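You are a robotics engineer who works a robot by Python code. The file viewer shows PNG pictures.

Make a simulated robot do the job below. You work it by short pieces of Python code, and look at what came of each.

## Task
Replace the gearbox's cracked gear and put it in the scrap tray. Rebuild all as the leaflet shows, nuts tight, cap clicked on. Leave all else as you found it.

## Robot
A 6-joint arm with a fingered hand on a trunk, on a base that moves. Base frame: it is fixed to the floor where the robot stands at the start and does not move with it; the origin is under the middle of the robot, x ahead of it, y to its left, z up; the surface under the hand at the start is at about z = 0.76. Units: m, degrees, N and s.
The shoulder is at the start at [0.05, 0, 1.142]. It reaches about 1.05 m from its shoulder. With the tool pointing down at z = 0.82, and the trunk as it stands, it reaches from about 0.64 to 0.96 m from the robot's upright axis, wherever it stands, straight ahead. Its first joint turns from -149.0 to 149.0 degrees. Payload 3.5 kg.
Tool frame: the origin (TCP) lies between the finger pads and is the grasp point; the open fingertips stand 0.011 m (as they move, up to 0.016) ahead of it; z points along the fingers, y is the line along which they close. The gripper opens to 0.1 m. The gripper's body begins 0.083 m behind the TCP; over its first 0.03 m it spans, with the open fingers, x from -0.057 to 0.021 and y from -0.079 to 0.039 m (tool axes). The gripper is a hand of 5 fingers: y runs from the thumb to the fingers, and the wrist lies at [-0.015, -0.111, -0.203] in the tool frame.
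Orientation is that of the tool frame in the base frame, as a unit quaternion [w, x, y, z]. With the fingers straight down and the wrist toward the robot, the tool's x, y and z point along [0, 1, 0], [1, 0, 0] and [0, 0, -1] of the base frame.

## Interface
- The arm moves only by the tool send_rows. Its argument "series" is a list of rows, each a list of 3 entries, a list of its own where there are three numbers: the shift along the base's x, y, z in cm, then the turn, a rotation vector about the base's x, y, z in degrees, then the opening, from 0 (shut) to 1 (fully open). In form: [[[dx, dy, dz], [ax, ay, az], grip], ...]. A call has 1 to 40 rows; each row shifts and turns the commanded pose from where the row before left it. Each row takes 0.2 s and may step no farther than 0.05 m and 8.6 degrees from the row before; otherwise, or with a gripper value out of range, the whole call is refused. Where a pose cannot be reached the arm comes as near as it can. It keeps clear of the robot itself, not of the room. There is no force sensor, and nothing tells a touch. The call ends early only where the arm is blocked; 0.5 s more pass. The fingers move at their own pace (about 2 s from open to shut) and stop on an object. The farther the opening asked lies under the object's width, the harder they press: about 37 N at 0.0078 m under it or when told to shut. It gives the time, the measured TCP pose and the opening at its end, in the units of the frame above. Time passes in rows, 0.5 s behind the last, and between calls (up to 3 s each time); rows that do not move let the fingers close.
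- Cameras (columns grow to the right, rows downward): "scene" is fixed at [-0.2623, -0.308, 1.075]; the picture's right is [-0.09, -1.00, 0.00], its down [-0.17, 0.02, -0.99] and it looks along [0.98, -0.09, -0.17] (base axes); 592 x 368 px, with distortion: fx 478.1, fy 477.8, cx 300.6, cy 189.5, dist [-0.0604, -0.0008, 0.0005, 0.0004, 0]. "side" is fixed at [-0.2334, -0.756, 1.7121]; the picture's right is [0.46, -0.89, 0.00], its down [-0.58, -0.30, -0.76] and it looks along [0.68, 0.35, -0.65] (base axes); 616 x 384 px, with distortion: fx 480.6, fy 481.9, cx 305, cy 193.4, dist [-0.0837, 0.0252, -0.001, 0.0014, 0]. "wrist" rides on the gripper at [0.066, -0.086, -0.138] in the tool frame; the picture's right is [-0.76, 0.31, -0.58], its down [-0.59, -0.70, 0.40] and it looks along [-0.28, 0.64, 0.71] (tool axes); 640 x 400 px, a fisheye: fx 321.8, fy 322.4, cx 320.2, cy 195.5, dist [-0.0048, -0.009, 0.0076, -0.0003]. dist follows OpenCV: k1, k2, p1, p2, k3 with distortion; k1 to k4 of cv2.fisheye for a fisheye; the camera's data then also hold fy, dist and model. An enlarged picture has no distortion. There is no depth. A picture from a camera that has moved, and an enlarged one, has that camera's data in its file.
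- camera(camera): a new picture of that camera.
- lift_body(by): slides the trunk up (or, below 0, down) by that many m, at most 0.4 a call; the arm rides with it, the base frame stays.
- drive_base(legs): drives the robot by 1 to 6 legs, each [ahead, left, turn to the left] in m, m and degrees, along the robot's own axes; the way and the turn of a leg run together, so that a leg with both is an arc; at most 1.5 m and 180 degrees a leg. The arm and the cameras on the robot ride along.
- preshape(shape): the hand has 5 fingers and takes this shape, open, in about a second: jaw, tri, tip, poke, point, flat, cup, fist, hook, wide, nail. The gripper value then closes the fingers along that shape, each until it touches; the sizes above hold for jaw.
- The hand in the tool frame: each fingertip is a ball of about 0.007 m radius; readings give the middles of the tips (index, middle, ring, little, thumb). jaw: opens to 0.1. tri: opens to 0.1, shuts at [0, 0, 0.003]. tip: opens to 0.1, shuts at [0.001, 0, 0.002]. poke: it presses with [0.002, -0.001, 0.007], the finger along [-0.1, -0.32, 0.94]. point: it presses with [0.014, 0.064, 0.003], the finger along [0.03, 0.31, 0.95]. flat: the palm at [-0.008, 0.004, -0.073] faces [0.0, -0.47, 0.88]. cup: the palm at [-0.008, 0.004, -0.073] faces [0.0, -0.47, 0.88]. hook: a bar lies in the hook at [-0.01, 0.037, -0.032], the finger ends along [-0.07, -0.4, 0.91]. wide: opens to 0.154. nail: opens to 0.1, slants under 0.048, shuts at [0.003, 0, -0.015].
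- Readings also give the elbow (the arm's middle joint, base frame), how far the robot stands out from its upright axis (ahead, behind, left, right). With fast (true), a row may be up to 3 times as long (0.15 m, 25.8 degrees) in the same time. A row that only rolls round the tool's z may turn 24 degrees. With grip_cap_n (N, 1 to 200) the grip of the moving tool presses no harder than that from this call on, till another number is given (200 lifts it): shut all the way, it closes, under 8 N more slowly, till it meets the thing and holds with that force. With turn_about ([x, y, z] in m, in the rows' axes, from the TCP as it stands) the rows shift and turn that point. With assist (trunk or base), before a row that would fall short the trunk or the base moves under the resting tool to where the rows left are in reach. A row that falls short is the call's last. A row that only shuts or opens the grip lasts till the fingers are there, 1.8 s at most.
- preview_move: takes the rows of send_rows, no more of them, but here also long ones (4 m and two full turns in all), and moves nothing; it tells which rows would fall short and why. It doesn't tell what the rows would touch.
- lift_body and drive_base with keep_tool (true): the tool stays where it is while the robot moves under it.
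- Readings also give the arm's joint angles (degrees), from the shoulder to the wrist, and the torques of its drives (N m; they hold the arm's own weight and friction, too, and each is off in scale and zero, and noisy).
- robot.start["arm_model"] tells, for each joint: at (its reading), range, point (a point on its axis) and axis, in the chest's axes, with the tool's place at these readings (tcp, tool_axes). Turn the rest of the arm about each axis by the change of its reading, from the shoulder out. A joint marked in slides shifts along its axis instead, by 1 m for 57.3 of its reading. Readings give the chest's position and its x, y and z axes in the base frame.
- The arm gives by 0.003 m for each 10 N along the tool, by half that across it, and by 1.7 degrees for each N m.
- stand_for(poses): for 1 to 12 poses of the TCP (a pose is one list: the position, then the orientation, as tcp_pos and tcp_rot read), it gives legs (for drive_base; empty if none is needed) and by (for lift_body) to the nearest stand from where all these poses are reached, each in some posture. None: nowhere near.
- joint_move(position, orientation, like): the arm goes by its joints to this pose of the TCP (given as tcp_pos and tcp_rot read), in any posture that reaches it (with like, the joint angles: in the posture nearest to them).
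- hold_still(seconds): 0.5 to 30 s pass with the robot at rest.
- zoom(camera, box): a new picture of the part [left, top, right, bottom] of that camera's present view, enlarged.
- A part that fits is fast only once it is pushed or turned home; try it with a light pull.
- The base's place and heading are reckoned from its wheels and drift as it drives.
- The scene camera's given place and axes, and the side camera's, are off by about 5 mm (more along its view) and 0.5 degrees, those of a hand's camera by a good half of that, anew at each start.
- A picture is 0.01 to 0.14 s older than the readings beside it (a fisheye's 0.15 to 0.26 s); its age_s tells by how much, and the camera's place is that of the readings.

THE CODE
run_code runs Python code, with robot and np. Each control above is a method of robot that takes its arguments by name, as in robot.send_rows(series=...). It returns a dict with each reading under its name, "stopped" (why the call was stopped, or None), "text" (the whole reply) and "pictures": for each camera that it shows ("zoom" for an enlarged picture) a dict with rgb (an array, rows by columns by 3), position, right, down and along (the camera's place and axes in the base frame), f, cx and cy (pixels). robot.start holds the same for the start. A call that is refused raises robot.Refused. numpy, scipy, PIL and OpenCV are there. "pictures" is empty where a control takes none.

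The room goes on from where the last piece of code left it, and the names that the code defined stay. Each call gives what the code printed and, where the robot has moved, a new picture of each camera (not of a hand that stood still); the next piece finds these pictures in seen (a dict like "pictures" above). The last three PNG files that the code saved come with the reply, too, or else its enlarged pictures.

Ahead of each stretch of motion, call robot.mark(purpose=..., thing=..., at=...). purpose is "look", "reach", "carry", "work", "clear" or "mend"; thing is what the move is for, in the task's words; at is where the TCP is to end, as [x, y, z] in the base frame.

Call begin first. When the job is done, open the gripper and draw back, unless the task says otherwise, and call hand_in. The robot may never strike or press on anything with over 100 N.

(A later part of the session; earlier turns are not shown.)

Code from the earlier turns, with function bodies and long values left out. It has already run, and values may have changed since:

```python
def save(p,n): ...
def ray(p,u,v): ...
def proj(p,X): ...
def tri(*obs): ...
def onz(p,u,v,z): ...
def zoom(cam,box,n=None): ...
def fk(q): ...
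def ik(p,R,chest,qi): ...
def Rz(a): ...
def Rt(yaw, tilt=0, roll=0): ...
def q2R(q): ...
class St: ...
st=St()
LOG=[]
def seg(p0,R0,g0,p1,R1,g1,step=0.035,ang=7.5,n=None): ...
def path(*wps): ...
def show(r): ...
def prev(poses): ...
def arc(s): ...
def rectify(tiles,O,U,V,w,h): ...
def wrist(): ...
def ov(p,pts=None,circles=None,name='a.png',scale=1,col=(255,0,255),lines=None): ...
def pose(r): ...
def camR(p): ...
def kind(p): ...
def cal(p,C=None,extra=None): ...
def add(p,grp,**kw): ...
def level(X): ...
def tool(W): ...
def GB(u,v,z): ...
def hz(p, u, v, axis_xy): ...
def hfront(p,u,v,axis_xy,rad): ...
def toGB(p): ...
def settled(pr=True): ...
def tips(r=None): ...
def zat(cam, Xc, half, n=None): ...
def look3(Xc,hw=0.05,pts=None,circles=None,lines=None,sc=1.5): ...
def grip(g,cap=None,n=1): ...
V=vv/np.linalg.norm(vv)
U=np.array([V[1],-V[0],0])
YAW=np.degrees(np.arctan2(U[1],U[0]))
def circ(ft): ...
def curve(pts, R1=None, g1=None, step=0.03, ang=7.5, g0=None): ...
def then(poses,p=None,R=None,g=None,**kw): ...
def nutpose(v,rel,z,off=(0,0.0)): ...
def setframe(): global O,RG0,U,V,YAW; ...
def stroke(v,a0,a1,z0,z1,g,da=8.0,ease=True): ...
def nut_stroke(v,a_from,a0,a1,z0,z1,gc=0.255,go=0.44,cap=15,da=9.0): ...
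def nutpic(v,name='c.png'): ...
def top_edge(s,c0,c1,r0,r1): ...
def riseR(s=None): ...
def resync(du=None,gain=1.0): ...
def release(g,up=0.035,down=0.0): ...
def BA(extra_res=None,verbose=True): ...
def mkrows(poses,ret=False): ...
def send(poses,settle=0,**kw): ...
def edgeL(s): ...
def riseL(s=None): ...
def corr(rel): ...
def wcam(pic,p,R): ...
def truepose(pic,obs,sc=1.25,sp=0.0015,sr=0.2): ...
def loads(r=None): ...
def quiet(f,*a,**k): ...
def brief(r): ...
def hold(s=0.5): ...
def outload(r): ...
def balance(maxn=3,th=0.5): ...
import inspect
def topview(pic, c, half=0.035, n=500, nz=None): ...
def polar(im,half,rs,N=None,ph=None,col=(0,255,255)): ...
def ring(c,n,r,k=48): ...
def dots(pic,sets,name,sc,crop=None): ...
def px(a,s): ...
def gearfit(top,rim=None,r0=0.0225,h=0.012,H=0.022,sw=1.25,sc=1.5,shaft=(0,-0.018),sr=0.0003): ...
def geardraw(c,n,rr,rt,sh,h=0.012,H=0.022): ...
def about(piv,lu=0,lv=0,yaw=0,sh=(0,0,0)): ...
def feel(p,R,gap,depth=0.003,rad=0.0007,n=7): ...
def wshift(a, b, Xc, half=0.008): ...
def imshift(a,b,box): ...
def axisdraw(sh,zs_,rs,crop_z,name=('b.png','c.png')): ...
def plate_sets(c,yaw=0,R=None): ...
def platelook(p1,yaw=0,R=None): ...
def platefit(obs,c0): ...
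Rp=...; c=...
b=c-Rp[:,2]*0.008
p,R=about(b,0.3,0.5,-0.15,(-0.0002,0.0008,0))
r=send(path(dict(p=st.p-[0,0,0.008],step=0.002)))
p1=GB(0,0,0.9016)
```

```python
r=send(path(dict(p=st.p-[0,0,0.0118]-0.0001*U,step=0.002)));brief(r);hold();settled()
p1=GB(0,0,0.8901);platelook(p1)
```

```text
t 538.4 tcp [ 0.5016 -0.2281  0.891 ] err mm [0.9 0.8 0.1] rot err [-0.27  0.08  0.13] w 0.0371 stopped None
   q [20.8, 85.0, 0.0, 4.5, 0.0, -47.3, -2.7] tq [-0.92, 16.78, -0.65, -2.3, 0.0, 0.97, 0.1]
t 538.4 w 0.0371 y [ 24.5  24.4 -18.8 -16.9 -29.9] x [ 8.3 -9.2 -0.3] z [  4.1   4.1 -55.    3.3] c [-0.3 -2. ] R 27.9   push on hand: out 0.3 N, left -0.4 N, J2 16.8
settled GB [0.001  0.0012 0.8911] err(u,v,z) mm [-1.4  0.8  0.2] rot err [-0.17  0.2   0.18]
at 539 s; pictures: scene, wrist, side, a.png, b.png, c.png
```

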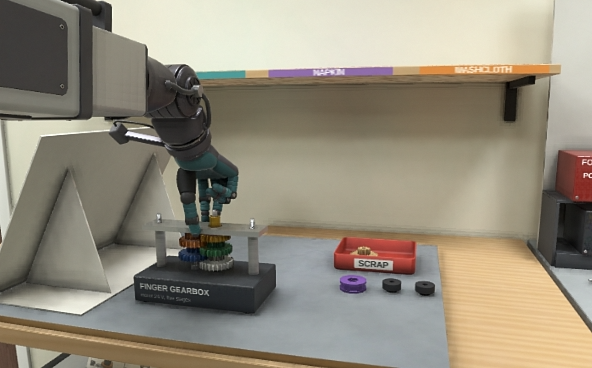

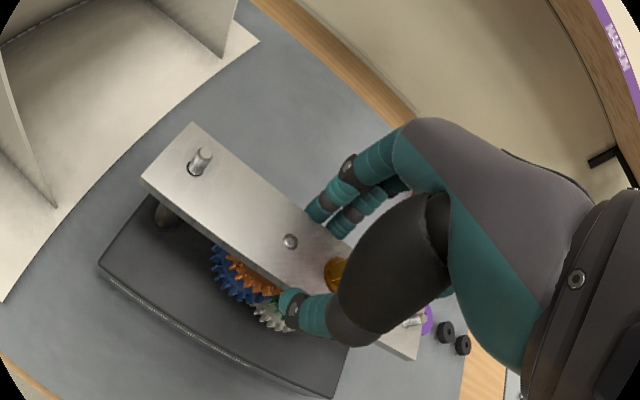

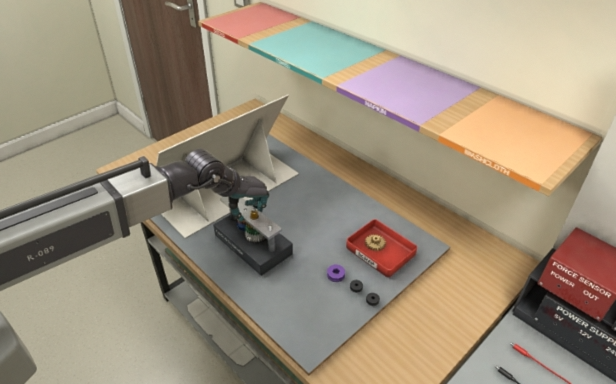

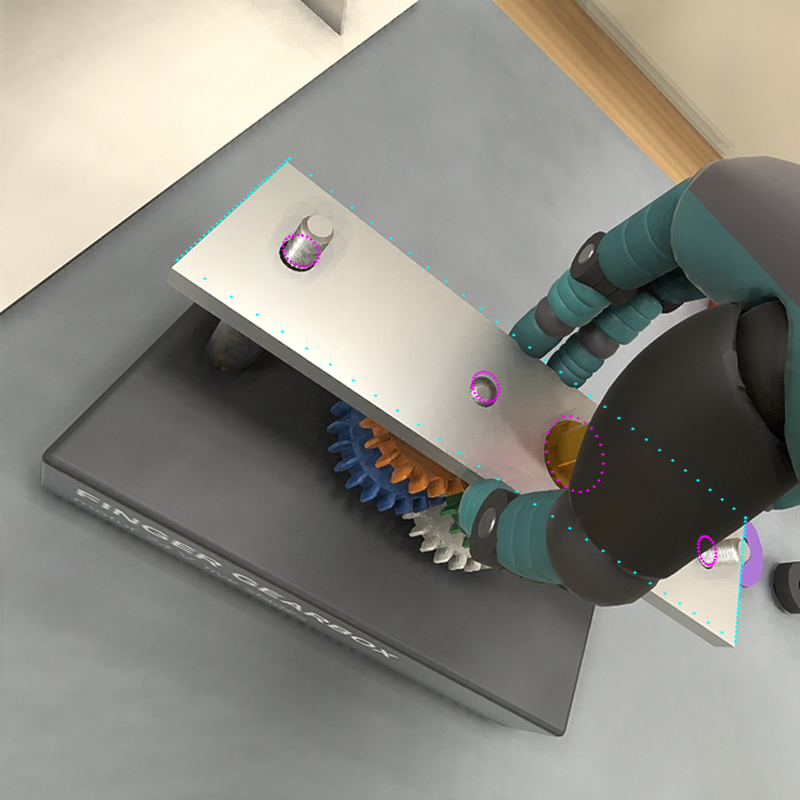

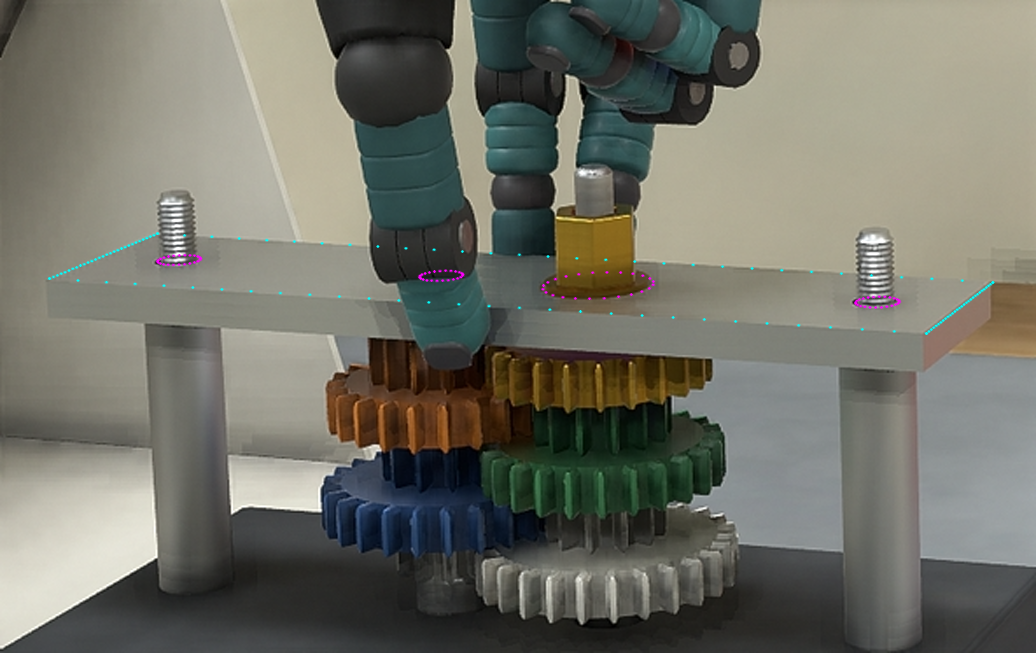

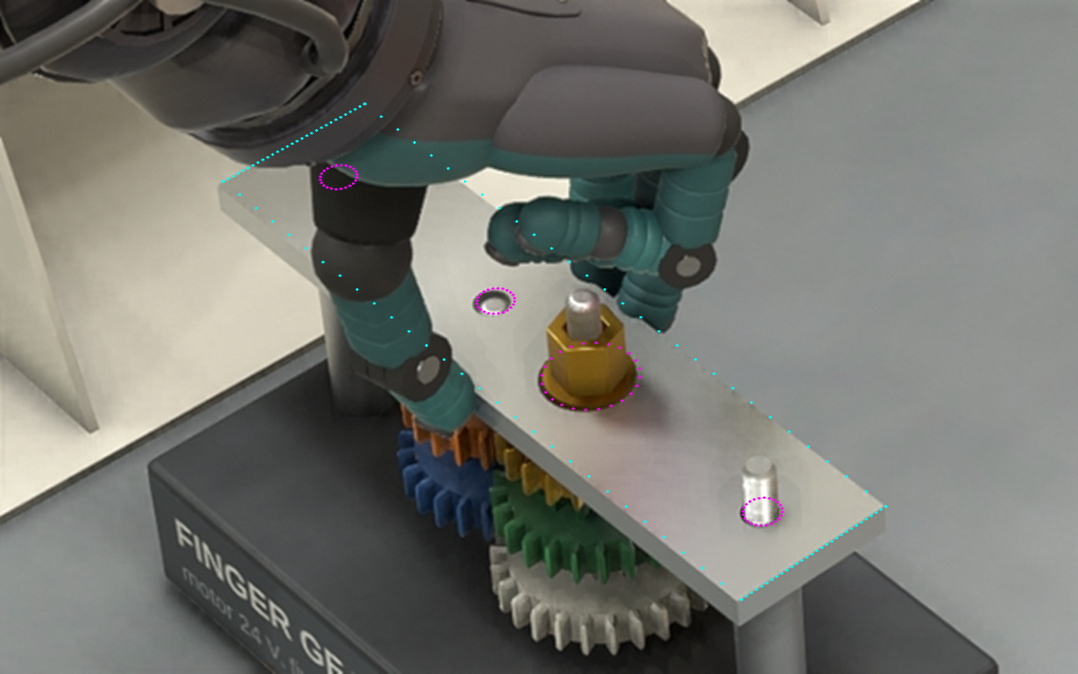

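```python
robot.mark(purpose='clear',thing='plate',at=list(np.r_[st.p[:2],0.93]))
r=send([(st.p,st.R,0.54)]);brief(r)
r=send(path(dict(p=np.r_[st.p[:2],0.935],step=0.015)))
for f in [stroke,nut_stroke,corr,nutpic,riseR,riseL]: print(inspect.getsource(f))
for i,(p,R,g,r) in enumerate(LOG[:60]):
    q=toGB(p);rel=(np.degrees(np.arctan2(R[1,1],R[0,1]))-YAW+180)%360-180
    print(i,r['t'],q.round(4),round(rel),g,r['width'],r['joint angles'],r['joint torques'][1],r['joint torques'][6])
n0=GB(0.09,-0.30,0.785)
zs=zat('scene',n0,0.1);zd=zat('side',n0,0.125)
cs=[(GB(0.0902,v_,0.789),r_) for v_ in(-0.288,-0.3412) for r_ in (0.004,0.016)]+[(GB(0.0859,-0.224,0.788),0.023)]
ov(zs,None,cs,'b.png',1.5);ov(zd,None,cs,'c.png',1.5);pass
```

```text
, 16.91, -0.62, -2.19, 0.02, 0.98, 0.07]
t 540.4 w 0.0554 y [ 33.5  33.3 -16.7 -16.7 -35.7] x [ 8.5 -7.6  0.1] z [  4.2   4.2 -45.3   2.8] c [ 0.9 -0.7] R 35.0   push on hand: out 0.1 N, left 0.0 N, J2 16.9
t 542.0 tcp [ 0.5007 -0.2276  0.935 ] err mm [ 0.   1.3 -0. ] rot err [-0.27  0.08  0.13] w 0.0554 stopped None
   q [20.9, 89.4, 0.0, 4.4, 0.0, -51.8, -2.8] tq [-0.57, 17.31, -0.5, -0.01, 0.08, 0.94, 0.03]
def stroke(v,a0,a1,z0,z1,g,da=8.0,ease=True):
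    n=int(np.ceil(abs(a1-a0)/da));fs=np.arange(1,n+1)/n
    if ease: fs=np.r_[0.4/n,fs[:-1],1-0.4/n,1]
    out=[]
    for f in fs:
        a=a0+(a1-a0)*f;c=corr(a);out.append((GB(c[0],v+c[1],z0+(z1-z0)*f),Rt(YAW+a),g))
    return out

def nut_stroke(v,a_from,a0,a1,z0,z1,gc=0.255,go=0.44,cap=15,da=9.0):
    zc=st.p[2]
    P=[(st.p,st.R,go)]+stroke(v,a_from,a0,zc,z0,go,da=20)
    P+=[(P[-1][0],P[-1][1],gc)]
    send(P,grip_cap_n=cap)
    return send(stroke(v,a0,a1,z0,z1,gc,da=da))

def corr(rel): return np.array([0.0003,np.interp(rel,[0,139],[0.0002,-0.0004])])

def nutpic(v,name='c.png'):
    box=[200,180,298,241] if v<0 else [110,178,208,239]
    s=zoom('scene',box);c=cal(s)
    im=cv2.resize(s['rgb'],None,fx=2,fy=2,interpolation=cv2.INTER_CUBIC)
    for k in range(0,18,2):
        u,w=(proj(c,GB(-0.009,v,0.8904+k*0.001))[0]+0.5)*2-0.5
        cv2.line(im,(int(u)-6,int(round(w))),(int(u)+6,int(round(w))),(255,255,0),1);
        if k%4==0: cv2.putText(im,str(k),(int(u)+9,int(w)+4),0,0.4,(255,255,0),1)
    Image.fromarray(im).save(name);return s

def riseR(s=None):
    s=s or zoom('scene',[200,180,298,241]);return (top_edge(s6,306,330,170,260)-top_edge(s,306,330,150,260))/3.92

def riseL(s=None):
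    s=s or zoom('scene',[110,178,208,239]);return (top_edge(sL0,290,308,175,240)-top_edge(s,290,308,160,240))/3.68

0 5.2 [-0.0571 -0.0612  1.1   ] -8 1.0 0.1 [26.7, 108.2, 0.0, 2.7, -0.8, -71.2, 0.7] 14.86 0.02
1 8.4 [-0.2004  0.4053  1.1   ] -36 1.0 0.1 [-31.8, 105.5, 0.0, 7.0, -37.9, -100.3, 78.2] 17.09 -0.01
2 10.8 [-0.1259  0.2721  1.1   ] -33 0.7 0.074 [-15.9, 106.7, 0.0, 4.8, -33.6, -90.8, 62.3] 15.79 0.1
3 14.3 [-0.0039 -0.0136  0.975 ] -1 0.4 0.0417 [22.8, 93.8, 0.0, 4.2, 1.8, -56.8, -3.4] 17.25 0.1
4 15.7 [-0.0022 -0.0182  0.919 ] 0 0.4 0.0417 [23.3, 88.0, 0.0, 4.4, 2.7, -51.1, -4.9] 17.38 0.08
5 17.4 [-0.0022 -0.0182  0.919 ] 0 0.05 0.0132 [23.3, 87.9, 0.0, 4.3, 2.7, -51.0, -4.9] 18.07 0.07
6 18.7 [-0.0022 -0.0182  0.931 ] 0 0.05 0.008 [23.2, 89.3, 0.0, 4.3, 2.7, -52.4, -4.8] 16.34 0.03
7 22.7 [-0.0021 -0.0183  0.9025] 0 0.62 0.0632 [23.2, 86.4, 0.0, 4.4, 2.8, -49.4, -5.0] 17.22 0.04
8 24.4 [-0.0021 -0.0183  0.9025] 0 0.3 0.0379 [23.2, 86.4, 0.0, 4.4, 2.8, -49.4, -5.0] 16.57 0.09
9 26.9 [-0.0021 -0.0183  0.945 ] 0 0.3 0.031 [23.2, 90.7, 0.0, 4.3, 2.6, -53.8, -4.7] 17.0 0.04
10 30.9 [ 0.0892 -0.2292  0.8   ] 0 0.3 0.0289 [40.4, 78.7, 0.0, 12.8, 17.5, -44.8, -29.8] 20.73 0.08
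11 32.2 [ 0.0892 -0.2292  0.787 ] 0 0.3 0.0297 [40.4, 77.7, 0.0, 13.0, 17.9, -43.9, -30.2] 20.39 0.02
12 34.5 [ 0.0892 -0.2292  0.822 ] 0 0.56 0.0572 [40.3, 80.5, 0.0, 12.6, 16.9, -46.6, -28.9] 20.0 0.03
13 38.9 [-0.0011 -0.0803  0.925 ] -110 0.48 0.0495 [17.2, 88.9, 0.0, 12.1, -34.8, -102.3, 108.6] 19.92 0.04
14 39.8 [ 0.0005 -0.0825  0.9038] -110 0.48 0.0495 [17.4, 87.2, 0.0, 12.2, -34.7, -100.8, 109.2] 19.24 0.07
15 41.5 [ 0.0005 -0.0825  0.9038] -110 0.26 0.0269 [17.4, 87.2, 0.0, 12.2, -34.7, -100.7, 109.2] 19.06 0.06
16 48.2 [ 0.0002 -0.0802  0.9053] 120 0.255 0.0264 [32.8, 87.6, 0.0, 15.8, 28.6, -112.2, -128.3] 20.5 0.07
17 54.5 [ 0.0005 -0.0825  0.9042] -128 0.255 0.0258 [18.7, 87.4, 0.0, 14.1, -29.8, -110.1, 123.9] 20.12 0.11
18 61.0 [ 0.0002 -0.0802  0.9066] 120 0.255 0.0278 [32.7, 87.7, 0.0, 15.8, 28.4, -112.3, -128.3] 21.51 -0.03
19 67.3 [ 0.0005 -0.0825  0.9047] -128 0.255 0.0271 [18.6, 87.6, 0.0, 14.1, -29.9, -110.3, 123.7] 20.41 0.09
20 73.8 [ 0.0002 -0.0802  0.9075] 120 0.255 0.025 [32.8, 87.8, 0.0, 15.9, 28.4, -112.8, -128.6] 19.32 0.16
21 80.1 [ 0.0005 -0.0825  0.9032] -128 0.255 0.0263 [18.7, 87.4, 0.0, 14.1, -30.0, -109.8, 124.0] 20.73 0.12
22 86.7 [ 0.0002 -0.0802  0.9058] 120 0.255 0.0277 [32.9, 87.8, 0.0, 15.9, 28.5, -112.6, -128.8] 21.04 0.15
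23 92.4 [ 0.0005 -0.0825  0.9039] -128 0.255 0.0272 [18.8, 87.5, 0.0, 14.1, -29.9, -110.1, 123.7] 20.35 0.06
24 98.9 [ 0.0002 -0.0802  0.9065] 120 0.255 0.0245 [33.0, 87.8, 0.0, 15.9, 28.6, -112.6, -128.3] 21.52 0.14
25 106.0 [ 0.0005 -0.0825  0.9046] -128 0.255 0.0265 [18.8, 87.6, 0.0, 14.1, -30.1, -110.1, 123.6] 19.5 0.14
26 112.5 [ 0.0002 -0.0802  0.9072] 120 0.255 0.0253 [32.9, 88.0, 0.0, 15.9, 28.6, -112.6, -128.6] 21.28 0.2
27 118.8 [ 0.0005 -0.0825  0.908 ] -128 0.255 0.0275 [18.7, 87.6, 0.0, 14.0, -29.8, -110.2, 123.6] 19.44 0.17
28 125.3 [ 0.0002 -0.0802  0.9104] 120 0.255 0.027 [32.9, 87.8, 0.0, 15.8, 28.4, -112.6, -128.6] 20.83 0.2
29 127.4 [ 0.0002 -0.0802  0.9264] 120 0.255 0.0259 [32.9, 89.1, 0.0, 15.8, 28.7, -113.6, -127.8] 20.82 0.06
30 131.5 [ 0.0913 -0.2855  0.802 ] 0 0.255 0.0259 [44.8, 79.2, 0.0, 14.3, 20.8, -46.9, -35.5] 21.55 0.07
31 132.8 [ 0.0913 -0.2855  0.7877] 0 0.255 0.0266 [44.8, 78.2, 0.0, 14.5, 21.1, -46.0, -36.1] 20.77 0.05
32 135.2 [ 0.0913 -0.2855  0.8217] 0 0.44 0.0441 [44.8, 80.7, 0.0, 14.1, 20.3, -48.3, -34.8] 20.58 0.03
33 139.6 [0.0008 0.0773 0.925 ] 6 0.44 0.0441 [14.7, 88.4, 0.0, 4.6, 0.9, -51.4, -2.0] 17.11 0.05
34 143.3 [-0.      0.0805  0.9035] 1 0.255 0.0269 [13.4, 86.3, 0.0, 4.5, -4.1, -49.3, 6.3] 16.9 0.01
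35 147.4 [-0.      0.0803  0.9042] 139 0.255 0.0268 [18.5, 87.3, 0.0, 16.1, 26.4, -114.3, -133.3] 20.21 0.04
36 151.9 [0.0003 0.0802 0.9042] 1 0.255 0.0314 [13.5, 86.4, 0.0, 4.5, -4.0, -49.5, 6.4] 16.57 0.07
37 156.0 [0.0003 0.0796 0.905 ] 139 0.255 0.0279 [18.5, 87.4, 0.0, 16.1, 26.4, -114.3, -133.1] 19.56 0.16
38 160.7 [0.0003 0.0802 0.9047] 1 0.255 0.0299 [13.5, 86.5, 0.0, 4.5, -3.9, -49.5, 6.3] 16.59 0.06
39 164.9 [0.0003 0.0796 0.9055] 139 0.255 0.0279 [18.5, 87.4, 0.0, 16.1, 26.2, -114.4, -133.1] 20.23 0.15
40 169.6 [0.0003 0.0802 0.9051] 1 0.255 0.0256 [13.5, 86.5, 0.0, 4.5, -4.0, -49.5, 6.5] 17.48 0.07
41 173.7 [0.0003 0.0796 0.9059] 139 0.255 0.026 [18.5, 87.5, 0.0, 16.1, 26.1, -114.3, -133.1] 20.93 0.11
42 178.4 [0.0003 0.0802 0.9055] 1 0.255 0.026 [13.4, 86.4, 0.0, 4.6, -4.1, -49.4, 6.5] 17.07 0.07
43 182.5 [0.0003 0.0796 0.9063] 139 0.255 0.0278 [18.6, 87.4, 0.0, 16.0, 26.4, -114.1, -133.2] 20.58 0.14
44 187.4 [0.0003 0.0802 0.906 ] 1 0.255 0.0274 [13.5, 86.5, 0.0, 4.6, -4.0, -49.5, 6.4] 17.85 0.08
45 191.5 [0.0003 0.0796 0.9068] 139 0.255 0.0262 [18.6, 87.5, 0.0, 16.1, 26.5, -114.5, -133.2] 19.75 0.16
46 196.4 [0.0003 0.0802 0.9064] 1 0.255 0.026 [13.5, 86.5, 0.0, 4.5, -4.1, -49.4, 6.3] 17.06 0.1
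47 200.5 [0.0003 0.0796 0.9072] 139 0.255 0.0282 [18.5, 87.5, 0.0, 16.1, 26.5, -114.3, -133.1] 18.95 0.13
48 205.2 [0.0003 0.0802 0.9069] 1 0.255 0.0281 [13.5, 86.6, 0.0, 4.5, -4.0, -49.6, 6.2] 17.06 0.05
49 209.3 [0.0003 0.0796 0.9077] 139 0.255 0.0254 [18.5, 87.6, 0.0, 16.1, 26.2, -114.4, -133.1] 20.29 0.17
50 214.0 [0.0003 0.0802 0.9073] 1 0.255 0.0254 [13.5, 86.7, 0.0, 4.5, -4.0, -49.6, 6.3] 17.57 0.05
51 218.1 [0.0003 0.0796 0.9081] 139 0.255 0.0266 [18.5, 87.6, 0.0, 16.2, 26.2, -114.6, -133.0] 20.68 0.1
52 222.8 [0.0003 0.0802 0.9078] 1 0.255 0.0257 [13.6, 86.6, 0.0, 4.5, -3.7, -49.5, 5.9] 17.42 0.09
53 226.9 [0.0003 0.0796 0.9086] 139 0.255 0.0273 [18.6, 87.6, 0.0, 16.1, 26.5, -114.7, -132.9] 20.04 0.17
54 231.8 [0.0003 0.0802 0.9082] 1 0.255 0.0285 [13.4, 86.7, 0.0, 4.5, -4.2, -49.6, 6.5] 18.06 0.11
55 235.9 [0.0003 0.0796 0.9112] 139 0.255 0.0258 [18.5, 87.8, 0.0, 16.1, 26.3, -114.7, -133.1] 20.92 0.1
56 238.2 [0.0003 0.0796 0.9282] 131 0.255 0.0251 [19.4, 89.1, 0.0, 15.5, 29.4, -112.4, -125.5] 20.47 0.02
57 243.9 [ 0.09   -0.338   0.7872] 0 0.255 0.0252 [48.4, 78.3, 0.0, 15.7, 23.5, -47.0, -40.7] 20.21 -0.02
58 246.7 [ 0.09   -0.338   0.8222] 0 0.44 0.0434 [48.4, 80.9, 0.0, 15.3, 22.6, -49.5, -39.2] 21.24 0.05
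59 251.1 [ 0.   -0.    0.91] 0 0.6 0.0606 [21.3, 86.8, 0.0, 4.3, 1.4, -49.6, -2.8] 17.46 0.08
at 542 s; pictures: scene, wrist, side, b.png, c.png
```

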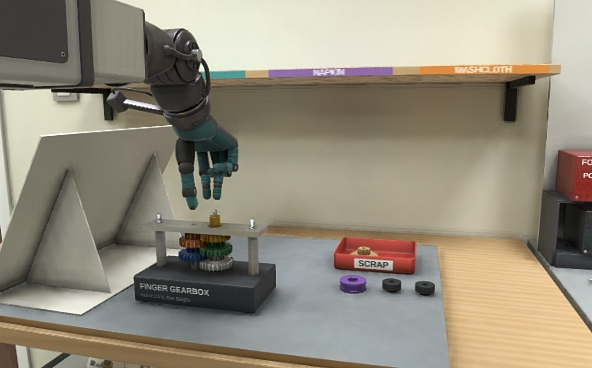

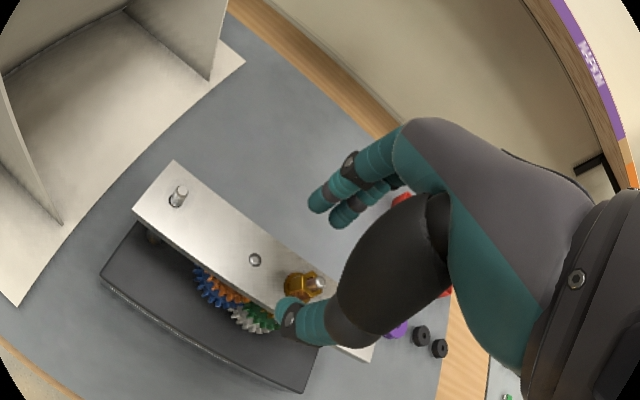

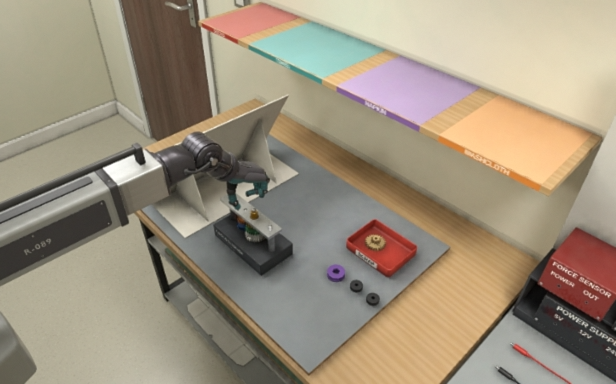

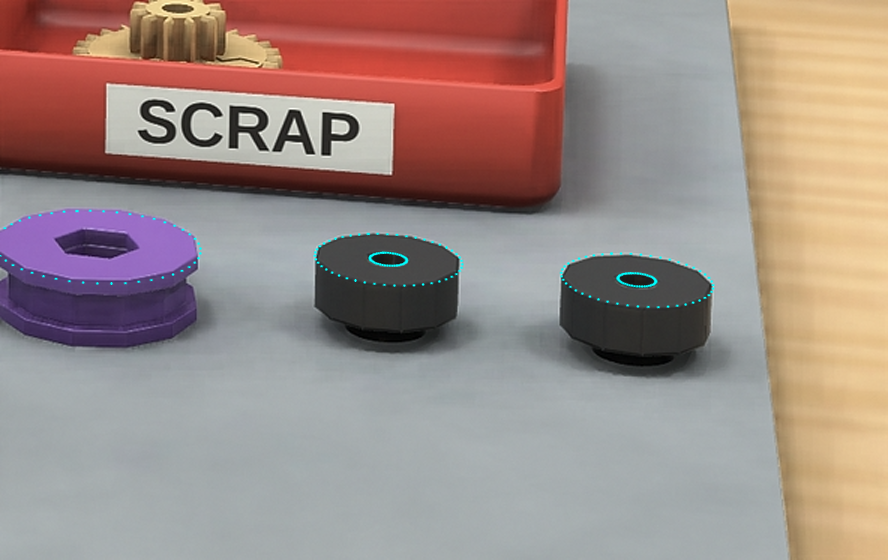

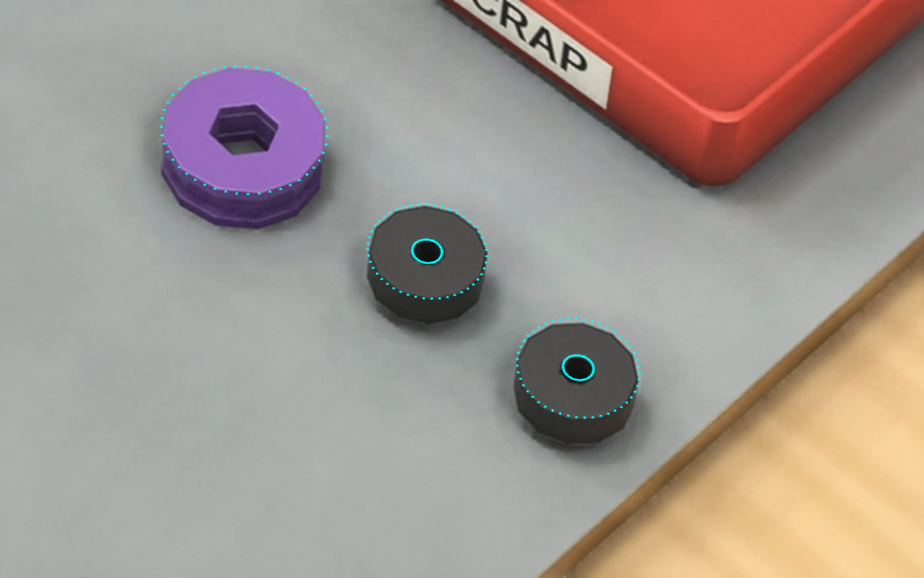

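```python
u,v=0.0902,-0.288
R0=Rt(YAW,tilt=0.5)
robot.mark(purpose='reach',thing='nut',at=list(GB(u+0.001,v,0.7872)))
P=curve([GB(0.015,-0.06,0.95),GB(0.06,-0.2,0.935),GB(u+0.001,v-0.0003,0.88),GB(u+0.001,v-0.0003,0.808)],R1=R0,g1=0.44,step=0.038)
print(np.array([toGB(p[0]) for p in P]).round(3))
r=send(P);hold();settled()
st.zw=zat('wrist',GB(u,v,0.789),0.045);ov(st.zw,None,[(GB(u,v,0.789),0.004),(GB(u,v,0.789),0.016)],'a.png',1.25);pass
```

```text
[[ 0.006 -0.017  0.939]
 [ 0.011 -0.039  0.944]
 [ 0.018 -0.066  0.946]
 [ 0.027 -0.097  0.945]
 [ 0.037 -0.13   0.943]
 [ 0.048 -0.164  0.937]
 [ 0.06  -0.198  0.929]
 [ 0.07  -0.23   0.916]
 [ 0.08  -0.258  0.898]
 [ 0.088 -0.279  0.876]
 [ 0.091 -0.288  0.85 ]
 [ 0.091 -0.288  0.826]
 [ 0.091 -0.288  0.808]]
t 545.7 tcp [ 0.488  -0.5296  0.8062] err mm [-0.3  1.2 -1.8] rot err [ 0.08 -0.01  0.23] w 0.0432 stopped None
   q [44.9, 79.5, 0.0, 14.2, 21.3, -47.0, -36.0] tq [-0.77, 21.4, -0.68, -4.25, 0.33, 0.79, 0.09]
settled GB [ 0.0901 -0.2882  0.8078] err(u,v,z) mm [-1.1  0.1 -0.2] rot err [0.05 0.04 0.2 ]
at 546 s; pictures: scene, wrist, side, a.png
```

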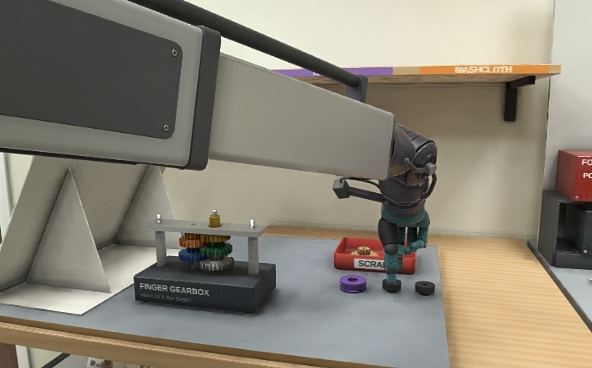

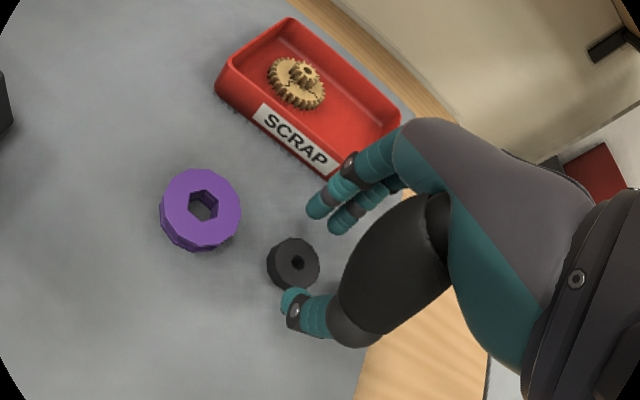

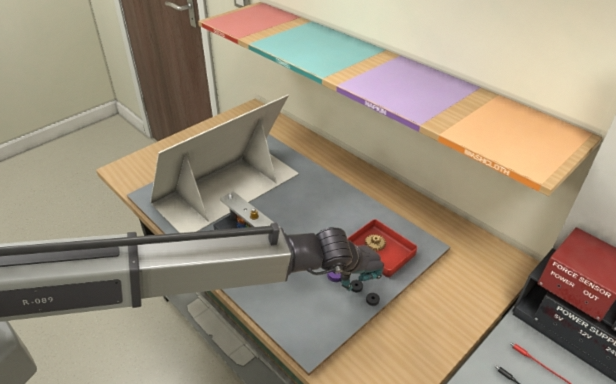

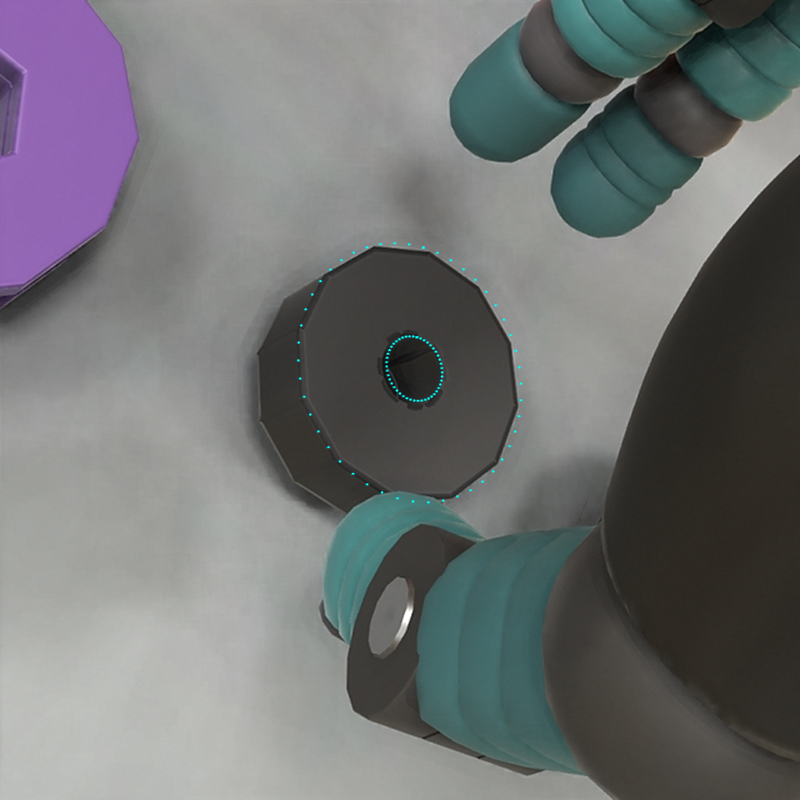

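```python
q=toGB(st.p)
r=send(path(dict(p=GB(q[0]+0.0005,q[1],0.794),step=0.01),dict(p=GB(q[0]+0.0005,q[1],0.7870),step=0.004)))
r=quiet(grip,0.255,cap=15); brief(r)
robot.mark(purpose='carry',thing='nut',at=list(GB(0.001,-0.08,0.9085)))
r=send(path(dict(p=st.p+[0,0,0.02],step=0.01)));brief(r)
if r['width']>0.021:
    P=curve([GB(u,v,0.90),GB(0.05,-0.2,0.943),GB(0.0012,-0.083,0.943),GB(0.0012,-0.0805,0.938),GB(0.0012,-0.0805,0.9228)],step=0.032)
    r=send(P);brief(r)
hold();settled()
look3(GB(0,-0.08,0.912),0.04)
SR=(-0.0001,-0.0799)
axisdraw(SR,[0.903,0.895,0.9245,0.9142,0.9245,0.9085],[0.004,0.004,0.0158,0.0158,0.0042,0.009],0.913)
```

```text
t 547.4 tcp [ 0.4891 -0.5294  0.7875] err mm [0.3 1.6 0.5] rot err [ 0.08 -0.01  0.23] w 0.0432 stopped None
   q [44.9, 77.9, 0.0, 14.5, 21.9, -45.6, -36.7] tq [-0.86, 20.78, -0.69, -5.13, 0.41, 0.9, -0.01]
t 548.9 w 0.0258 y [ 18.8  19.  -18.4 -17.2 -21. ] x [ 8.5 -8.9  0.1] z [  4.2   2.9 -45.9   1.6] c [-0.4 -0.1] R 20.9   push on hand: out 0.3 N, left -0.1 N, J2 21.2
t 549.8 tcp [ 0.4905 -0.5298  0.8059] err mm [ 1.7  1.2 -1.1] rot err [ 0.08 -0.01  0.23] w 0.0237 stopped None
   q [44.8, 79.5, 0.0, 14.3, 21.2, -47.0, -35.8] tq [-0.6, 20.91, -0.8, -4.44, 0.43, 0.86, 0.0]
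t 549.8 w 0.0237 y [ 19.7  19.1 -17.9 -16.5 -22.2] x [ 9.3 -9.3 -0.5] z [  4.2   4.6 -48.    2.9] c [ 0.6 -0.4] R 21.9   push on hand: out -0.3 N, left 0.1 N, J2 20.9
t 553.0 tcp [ 0.4721 -0.3034  0.923 ] err mm [-0.5  1.4  0.2] rot err [-0.08  0.02  0.07] w 0.0242 stopped None
   q [29.6, 88.2, 0.0, 4.8, 8.1, -51.4, -13.4] tq [-0.26, 17.32, -0.56, -0.39, 0.25, 0.97, 0.01]
t 553.0 w 0.0242 y [ 19.7  19.1 -16.8 -16.  -24.2] x [ 9.3 -9.3  0.8] z [  4.2   4.6 -42.5   1.7] c [ 0.7 -1.4] R 22.8   push on hand: out -0.2 N, left 0.6 N, J2 17.3
settled GB [-0.0001 -0.0799  0.9232] err(u,v,z) mm [-1.3  0.6  0.4] rot err [-0.14 -0.    0.14]
at 554 s; pictures: scene, wrist, side, a.png, b.png, c.png
```

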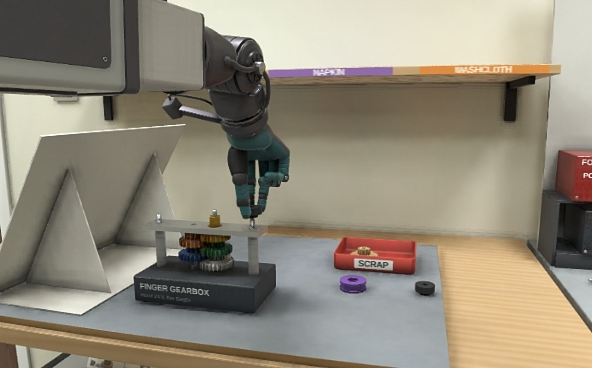

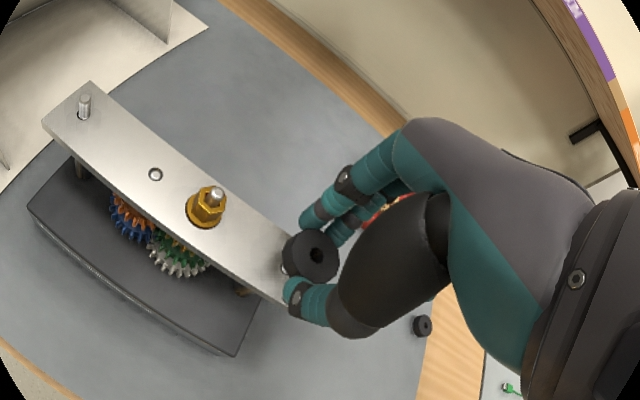

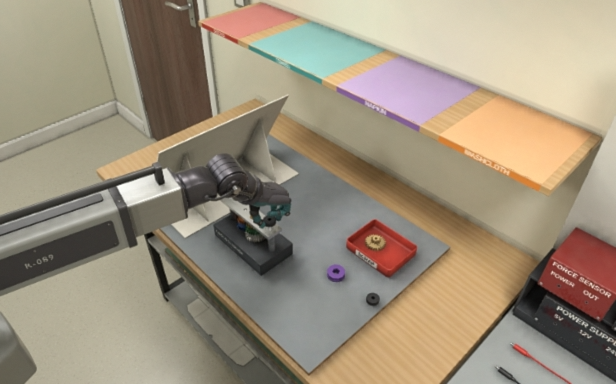

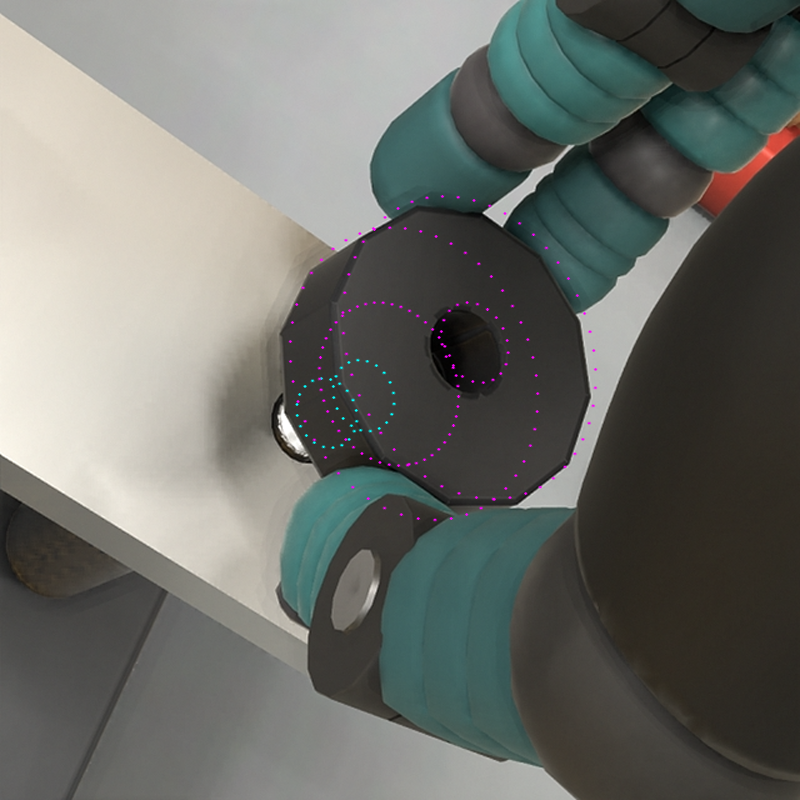

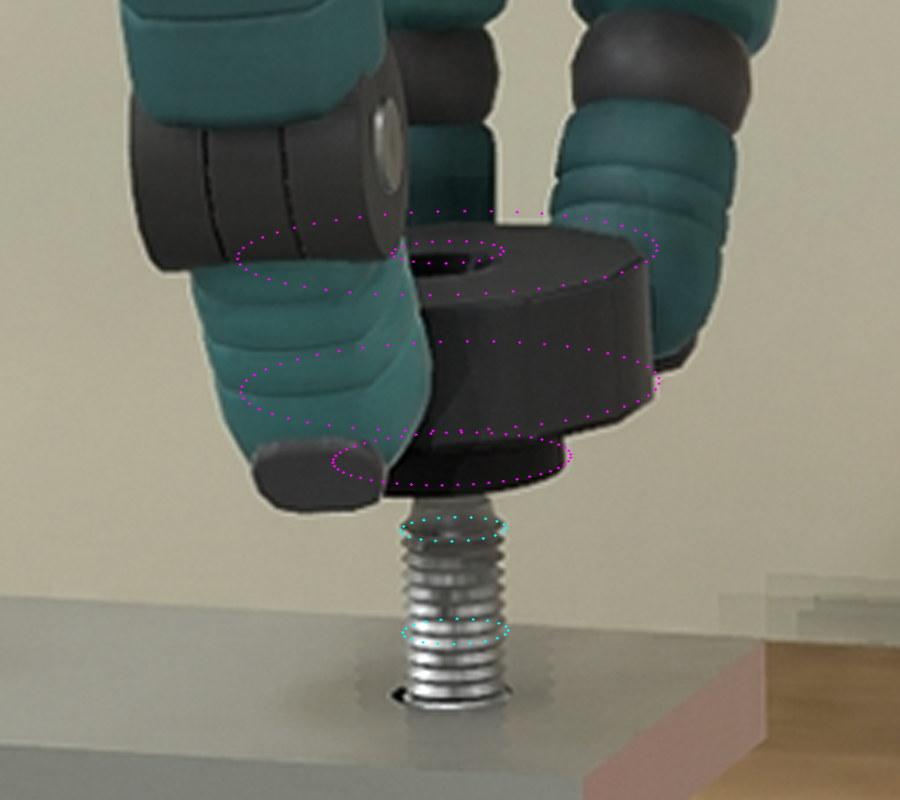

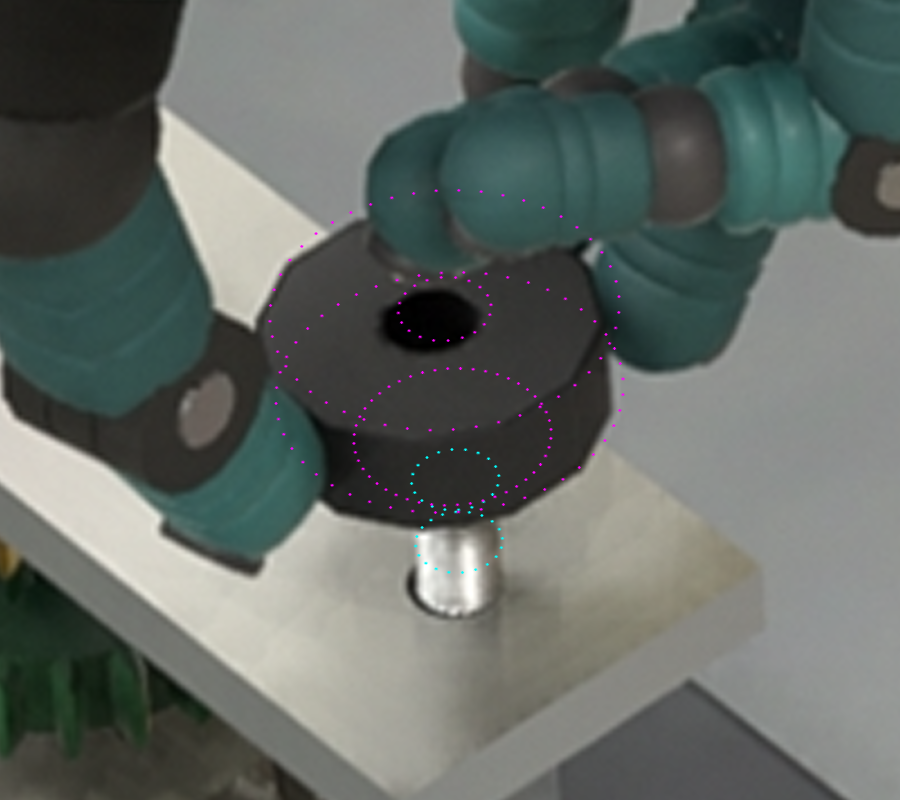

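```python
p=st.p+0.0011*U+0.0001*V
r=send(feel(p,st.R,0.0024,depth=0.0036,rad=0.0005));brief(r);hold();settled()
look3(GB(0,-0.08,0.908),0.04)
axisdraw(SR,[0.895,0.9176,0.9073,0.9176,0.9016],[0.004,0.0158,0.0158,0.0042,0.009],0.908)
```

```text
t 555.6 tcp [ 0.4747 -0.3056  0.9173] err mm [ 1.  -0.5  0.5] rot err [-0.01 -0.08  0.07] w 0.0242 stopped None
   q [29.6, 87.6, 0.0, 4.9, 8.2, -50.9, -13.5] tq [-0.9, 16.72, -0.69, -0.5, 0.15, 1.14, 0.09]
t 555.6 w 0.0242 y [ 17.8  19.1 -16.8 -16.  -23.9] x [ 9.2 -9.3 -0.2] z [  3.4   4.6 -42.5   2.8] c [-1.5 -1.7] R 22.2   push on hand: out -0.4 N, left -0.4 N, J2 16.7
settled GB [ 0.0013 -0.0805  0.9175] err(u,v,z) mm [-1.  -0.1  0.7] rot err [-0.13 -0.02  0.16]
at 556 s; pictures: scene, wrist, side, a.png, b.png, c.png
```

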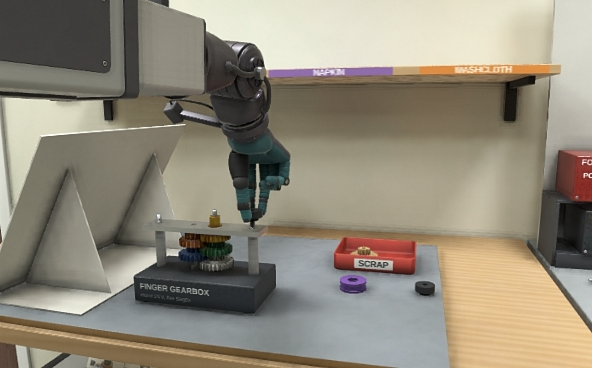

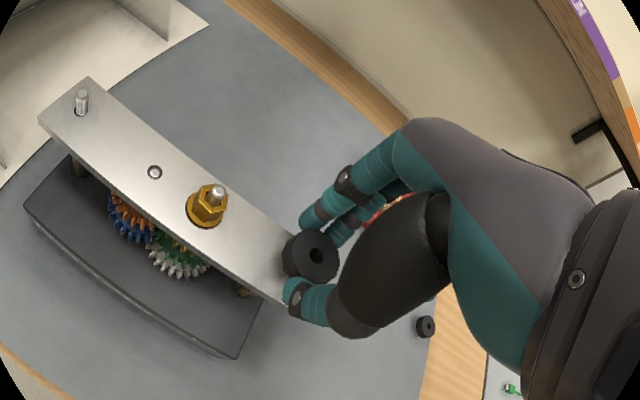

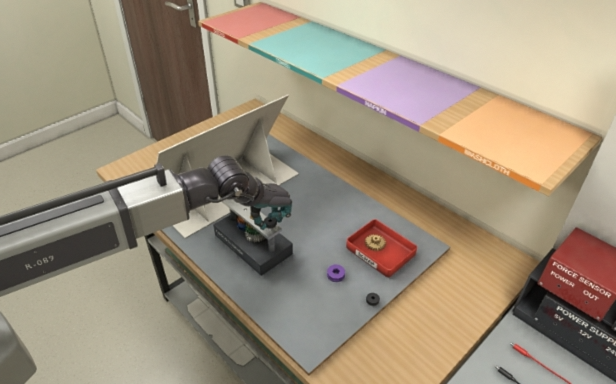

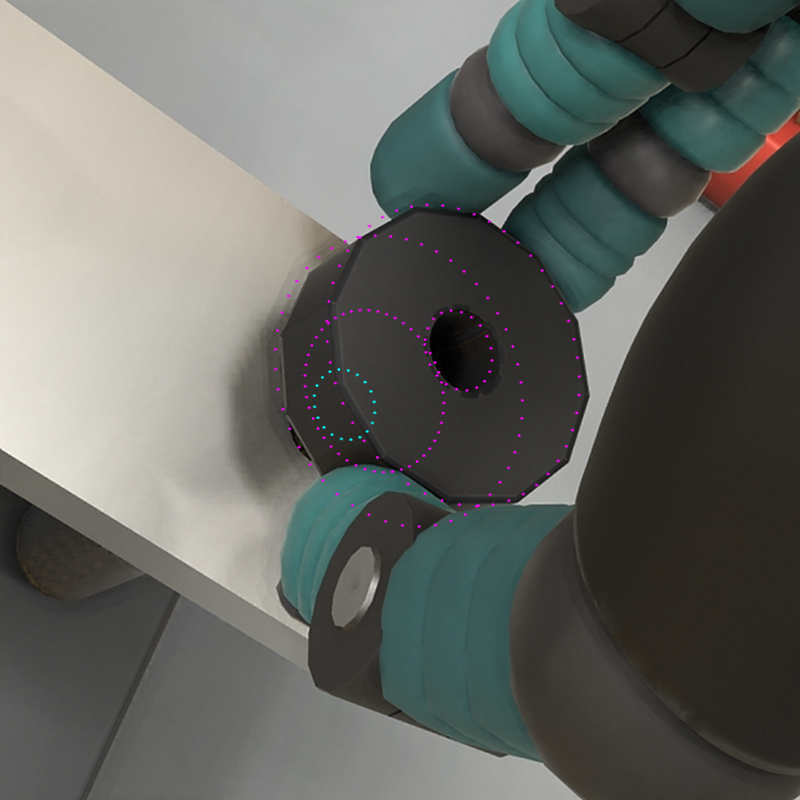

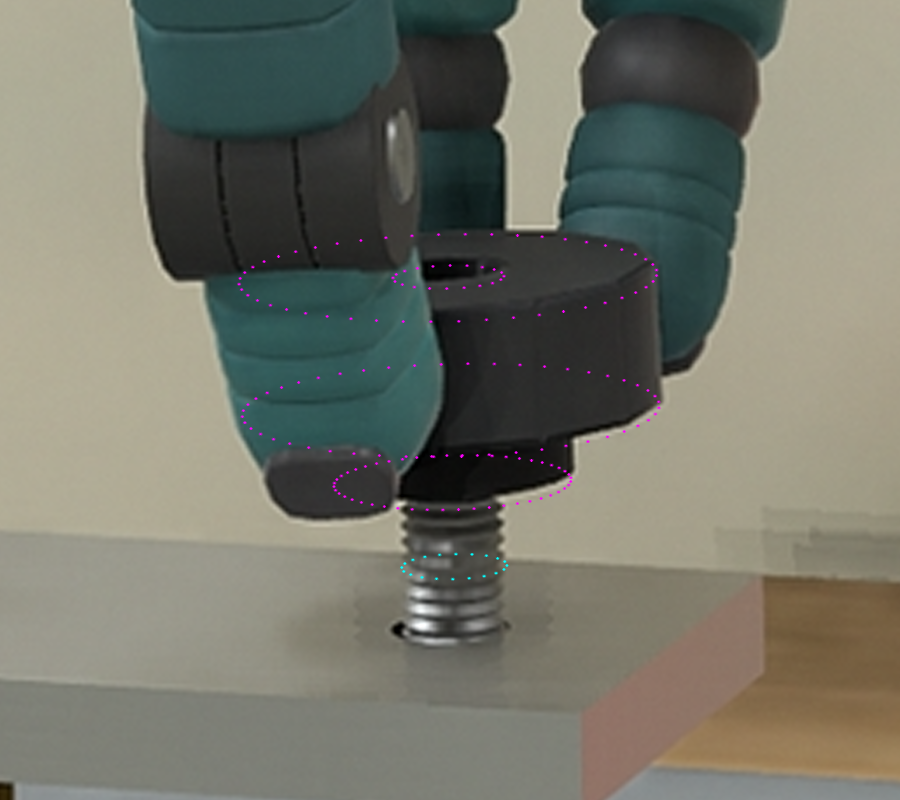

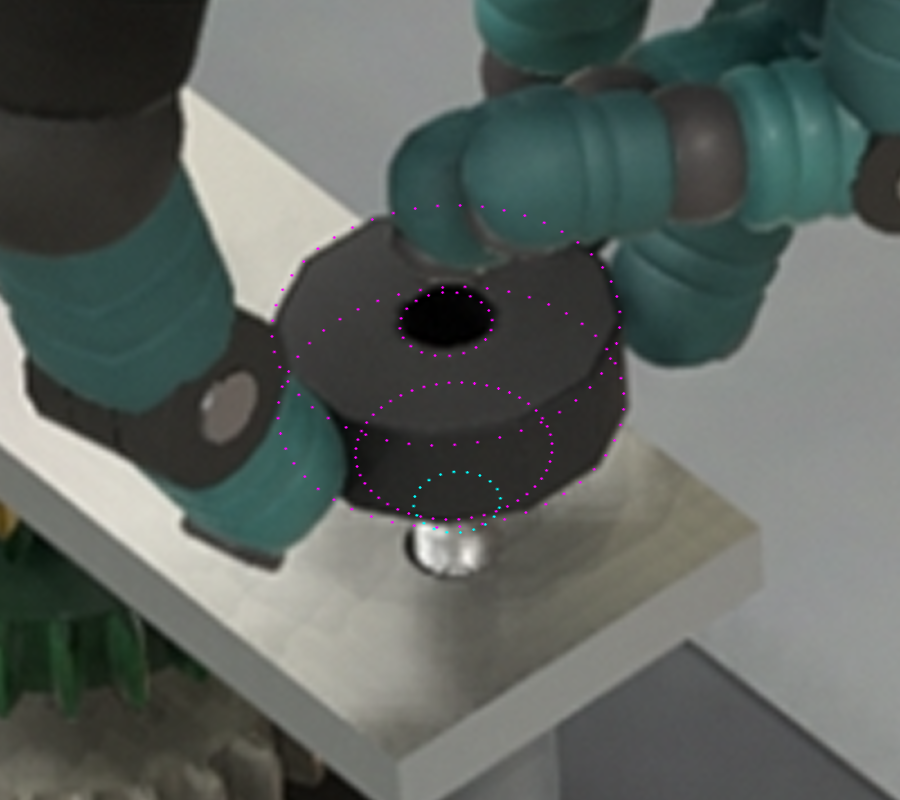

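```python
r=quiet(send,path(dict(p=st.p-[0,0,0.0055],step=0.002)));print(toGB(st.p),r['tcp_pos'][2],r['joint torques'])
for k in range(3):
    if r['joint torques'][1]<15.6: break
    r=quiet(send,[(st.p-[0,0,0.0013],st.R,st.g)]);print(toGB(st.p),r['tcp_pos'][2],r['joint torques'])
hold();settled()
look3(GB(0,-0.08,0.903),0.04)
axisdraw(SR,[0.9112,0.9009,0.9112,0.8952],[0.0158,0.0158,0.0042,0.009],0.903)
```

```text
[ 0.0024 -0.0804  0.9113] 0.9126 [-1.33, 17.11, -0.65, -0.4, 0.29, 1.05, 0.06]
[ 0.0024 -0.0804  0.91  ] 0.911 [-1.25, 17.29, -0.6, -0.37, 0.33, 1.16, 0.06]
[ 0.0024 -0.0804  0.9087] 0.9091 [-1.1, 16.37, -0.71, 0.34, 0.21, 0.98, 0.08]
[ 0.0024 -0.0804  0.9074] 0.909 [-1.04, 15.87, -0.62, -0.24, 0.22, 1.1, 0.06]
settled GB [ 0.0029 -0.0795  0.9082] err(u,v,z) mm [0.5 0.8 0.8] rot err [-0.1  -0.01  0.19]
at 559 s; pictures: scene, wrist, side, a.png, b.png, c.png
```

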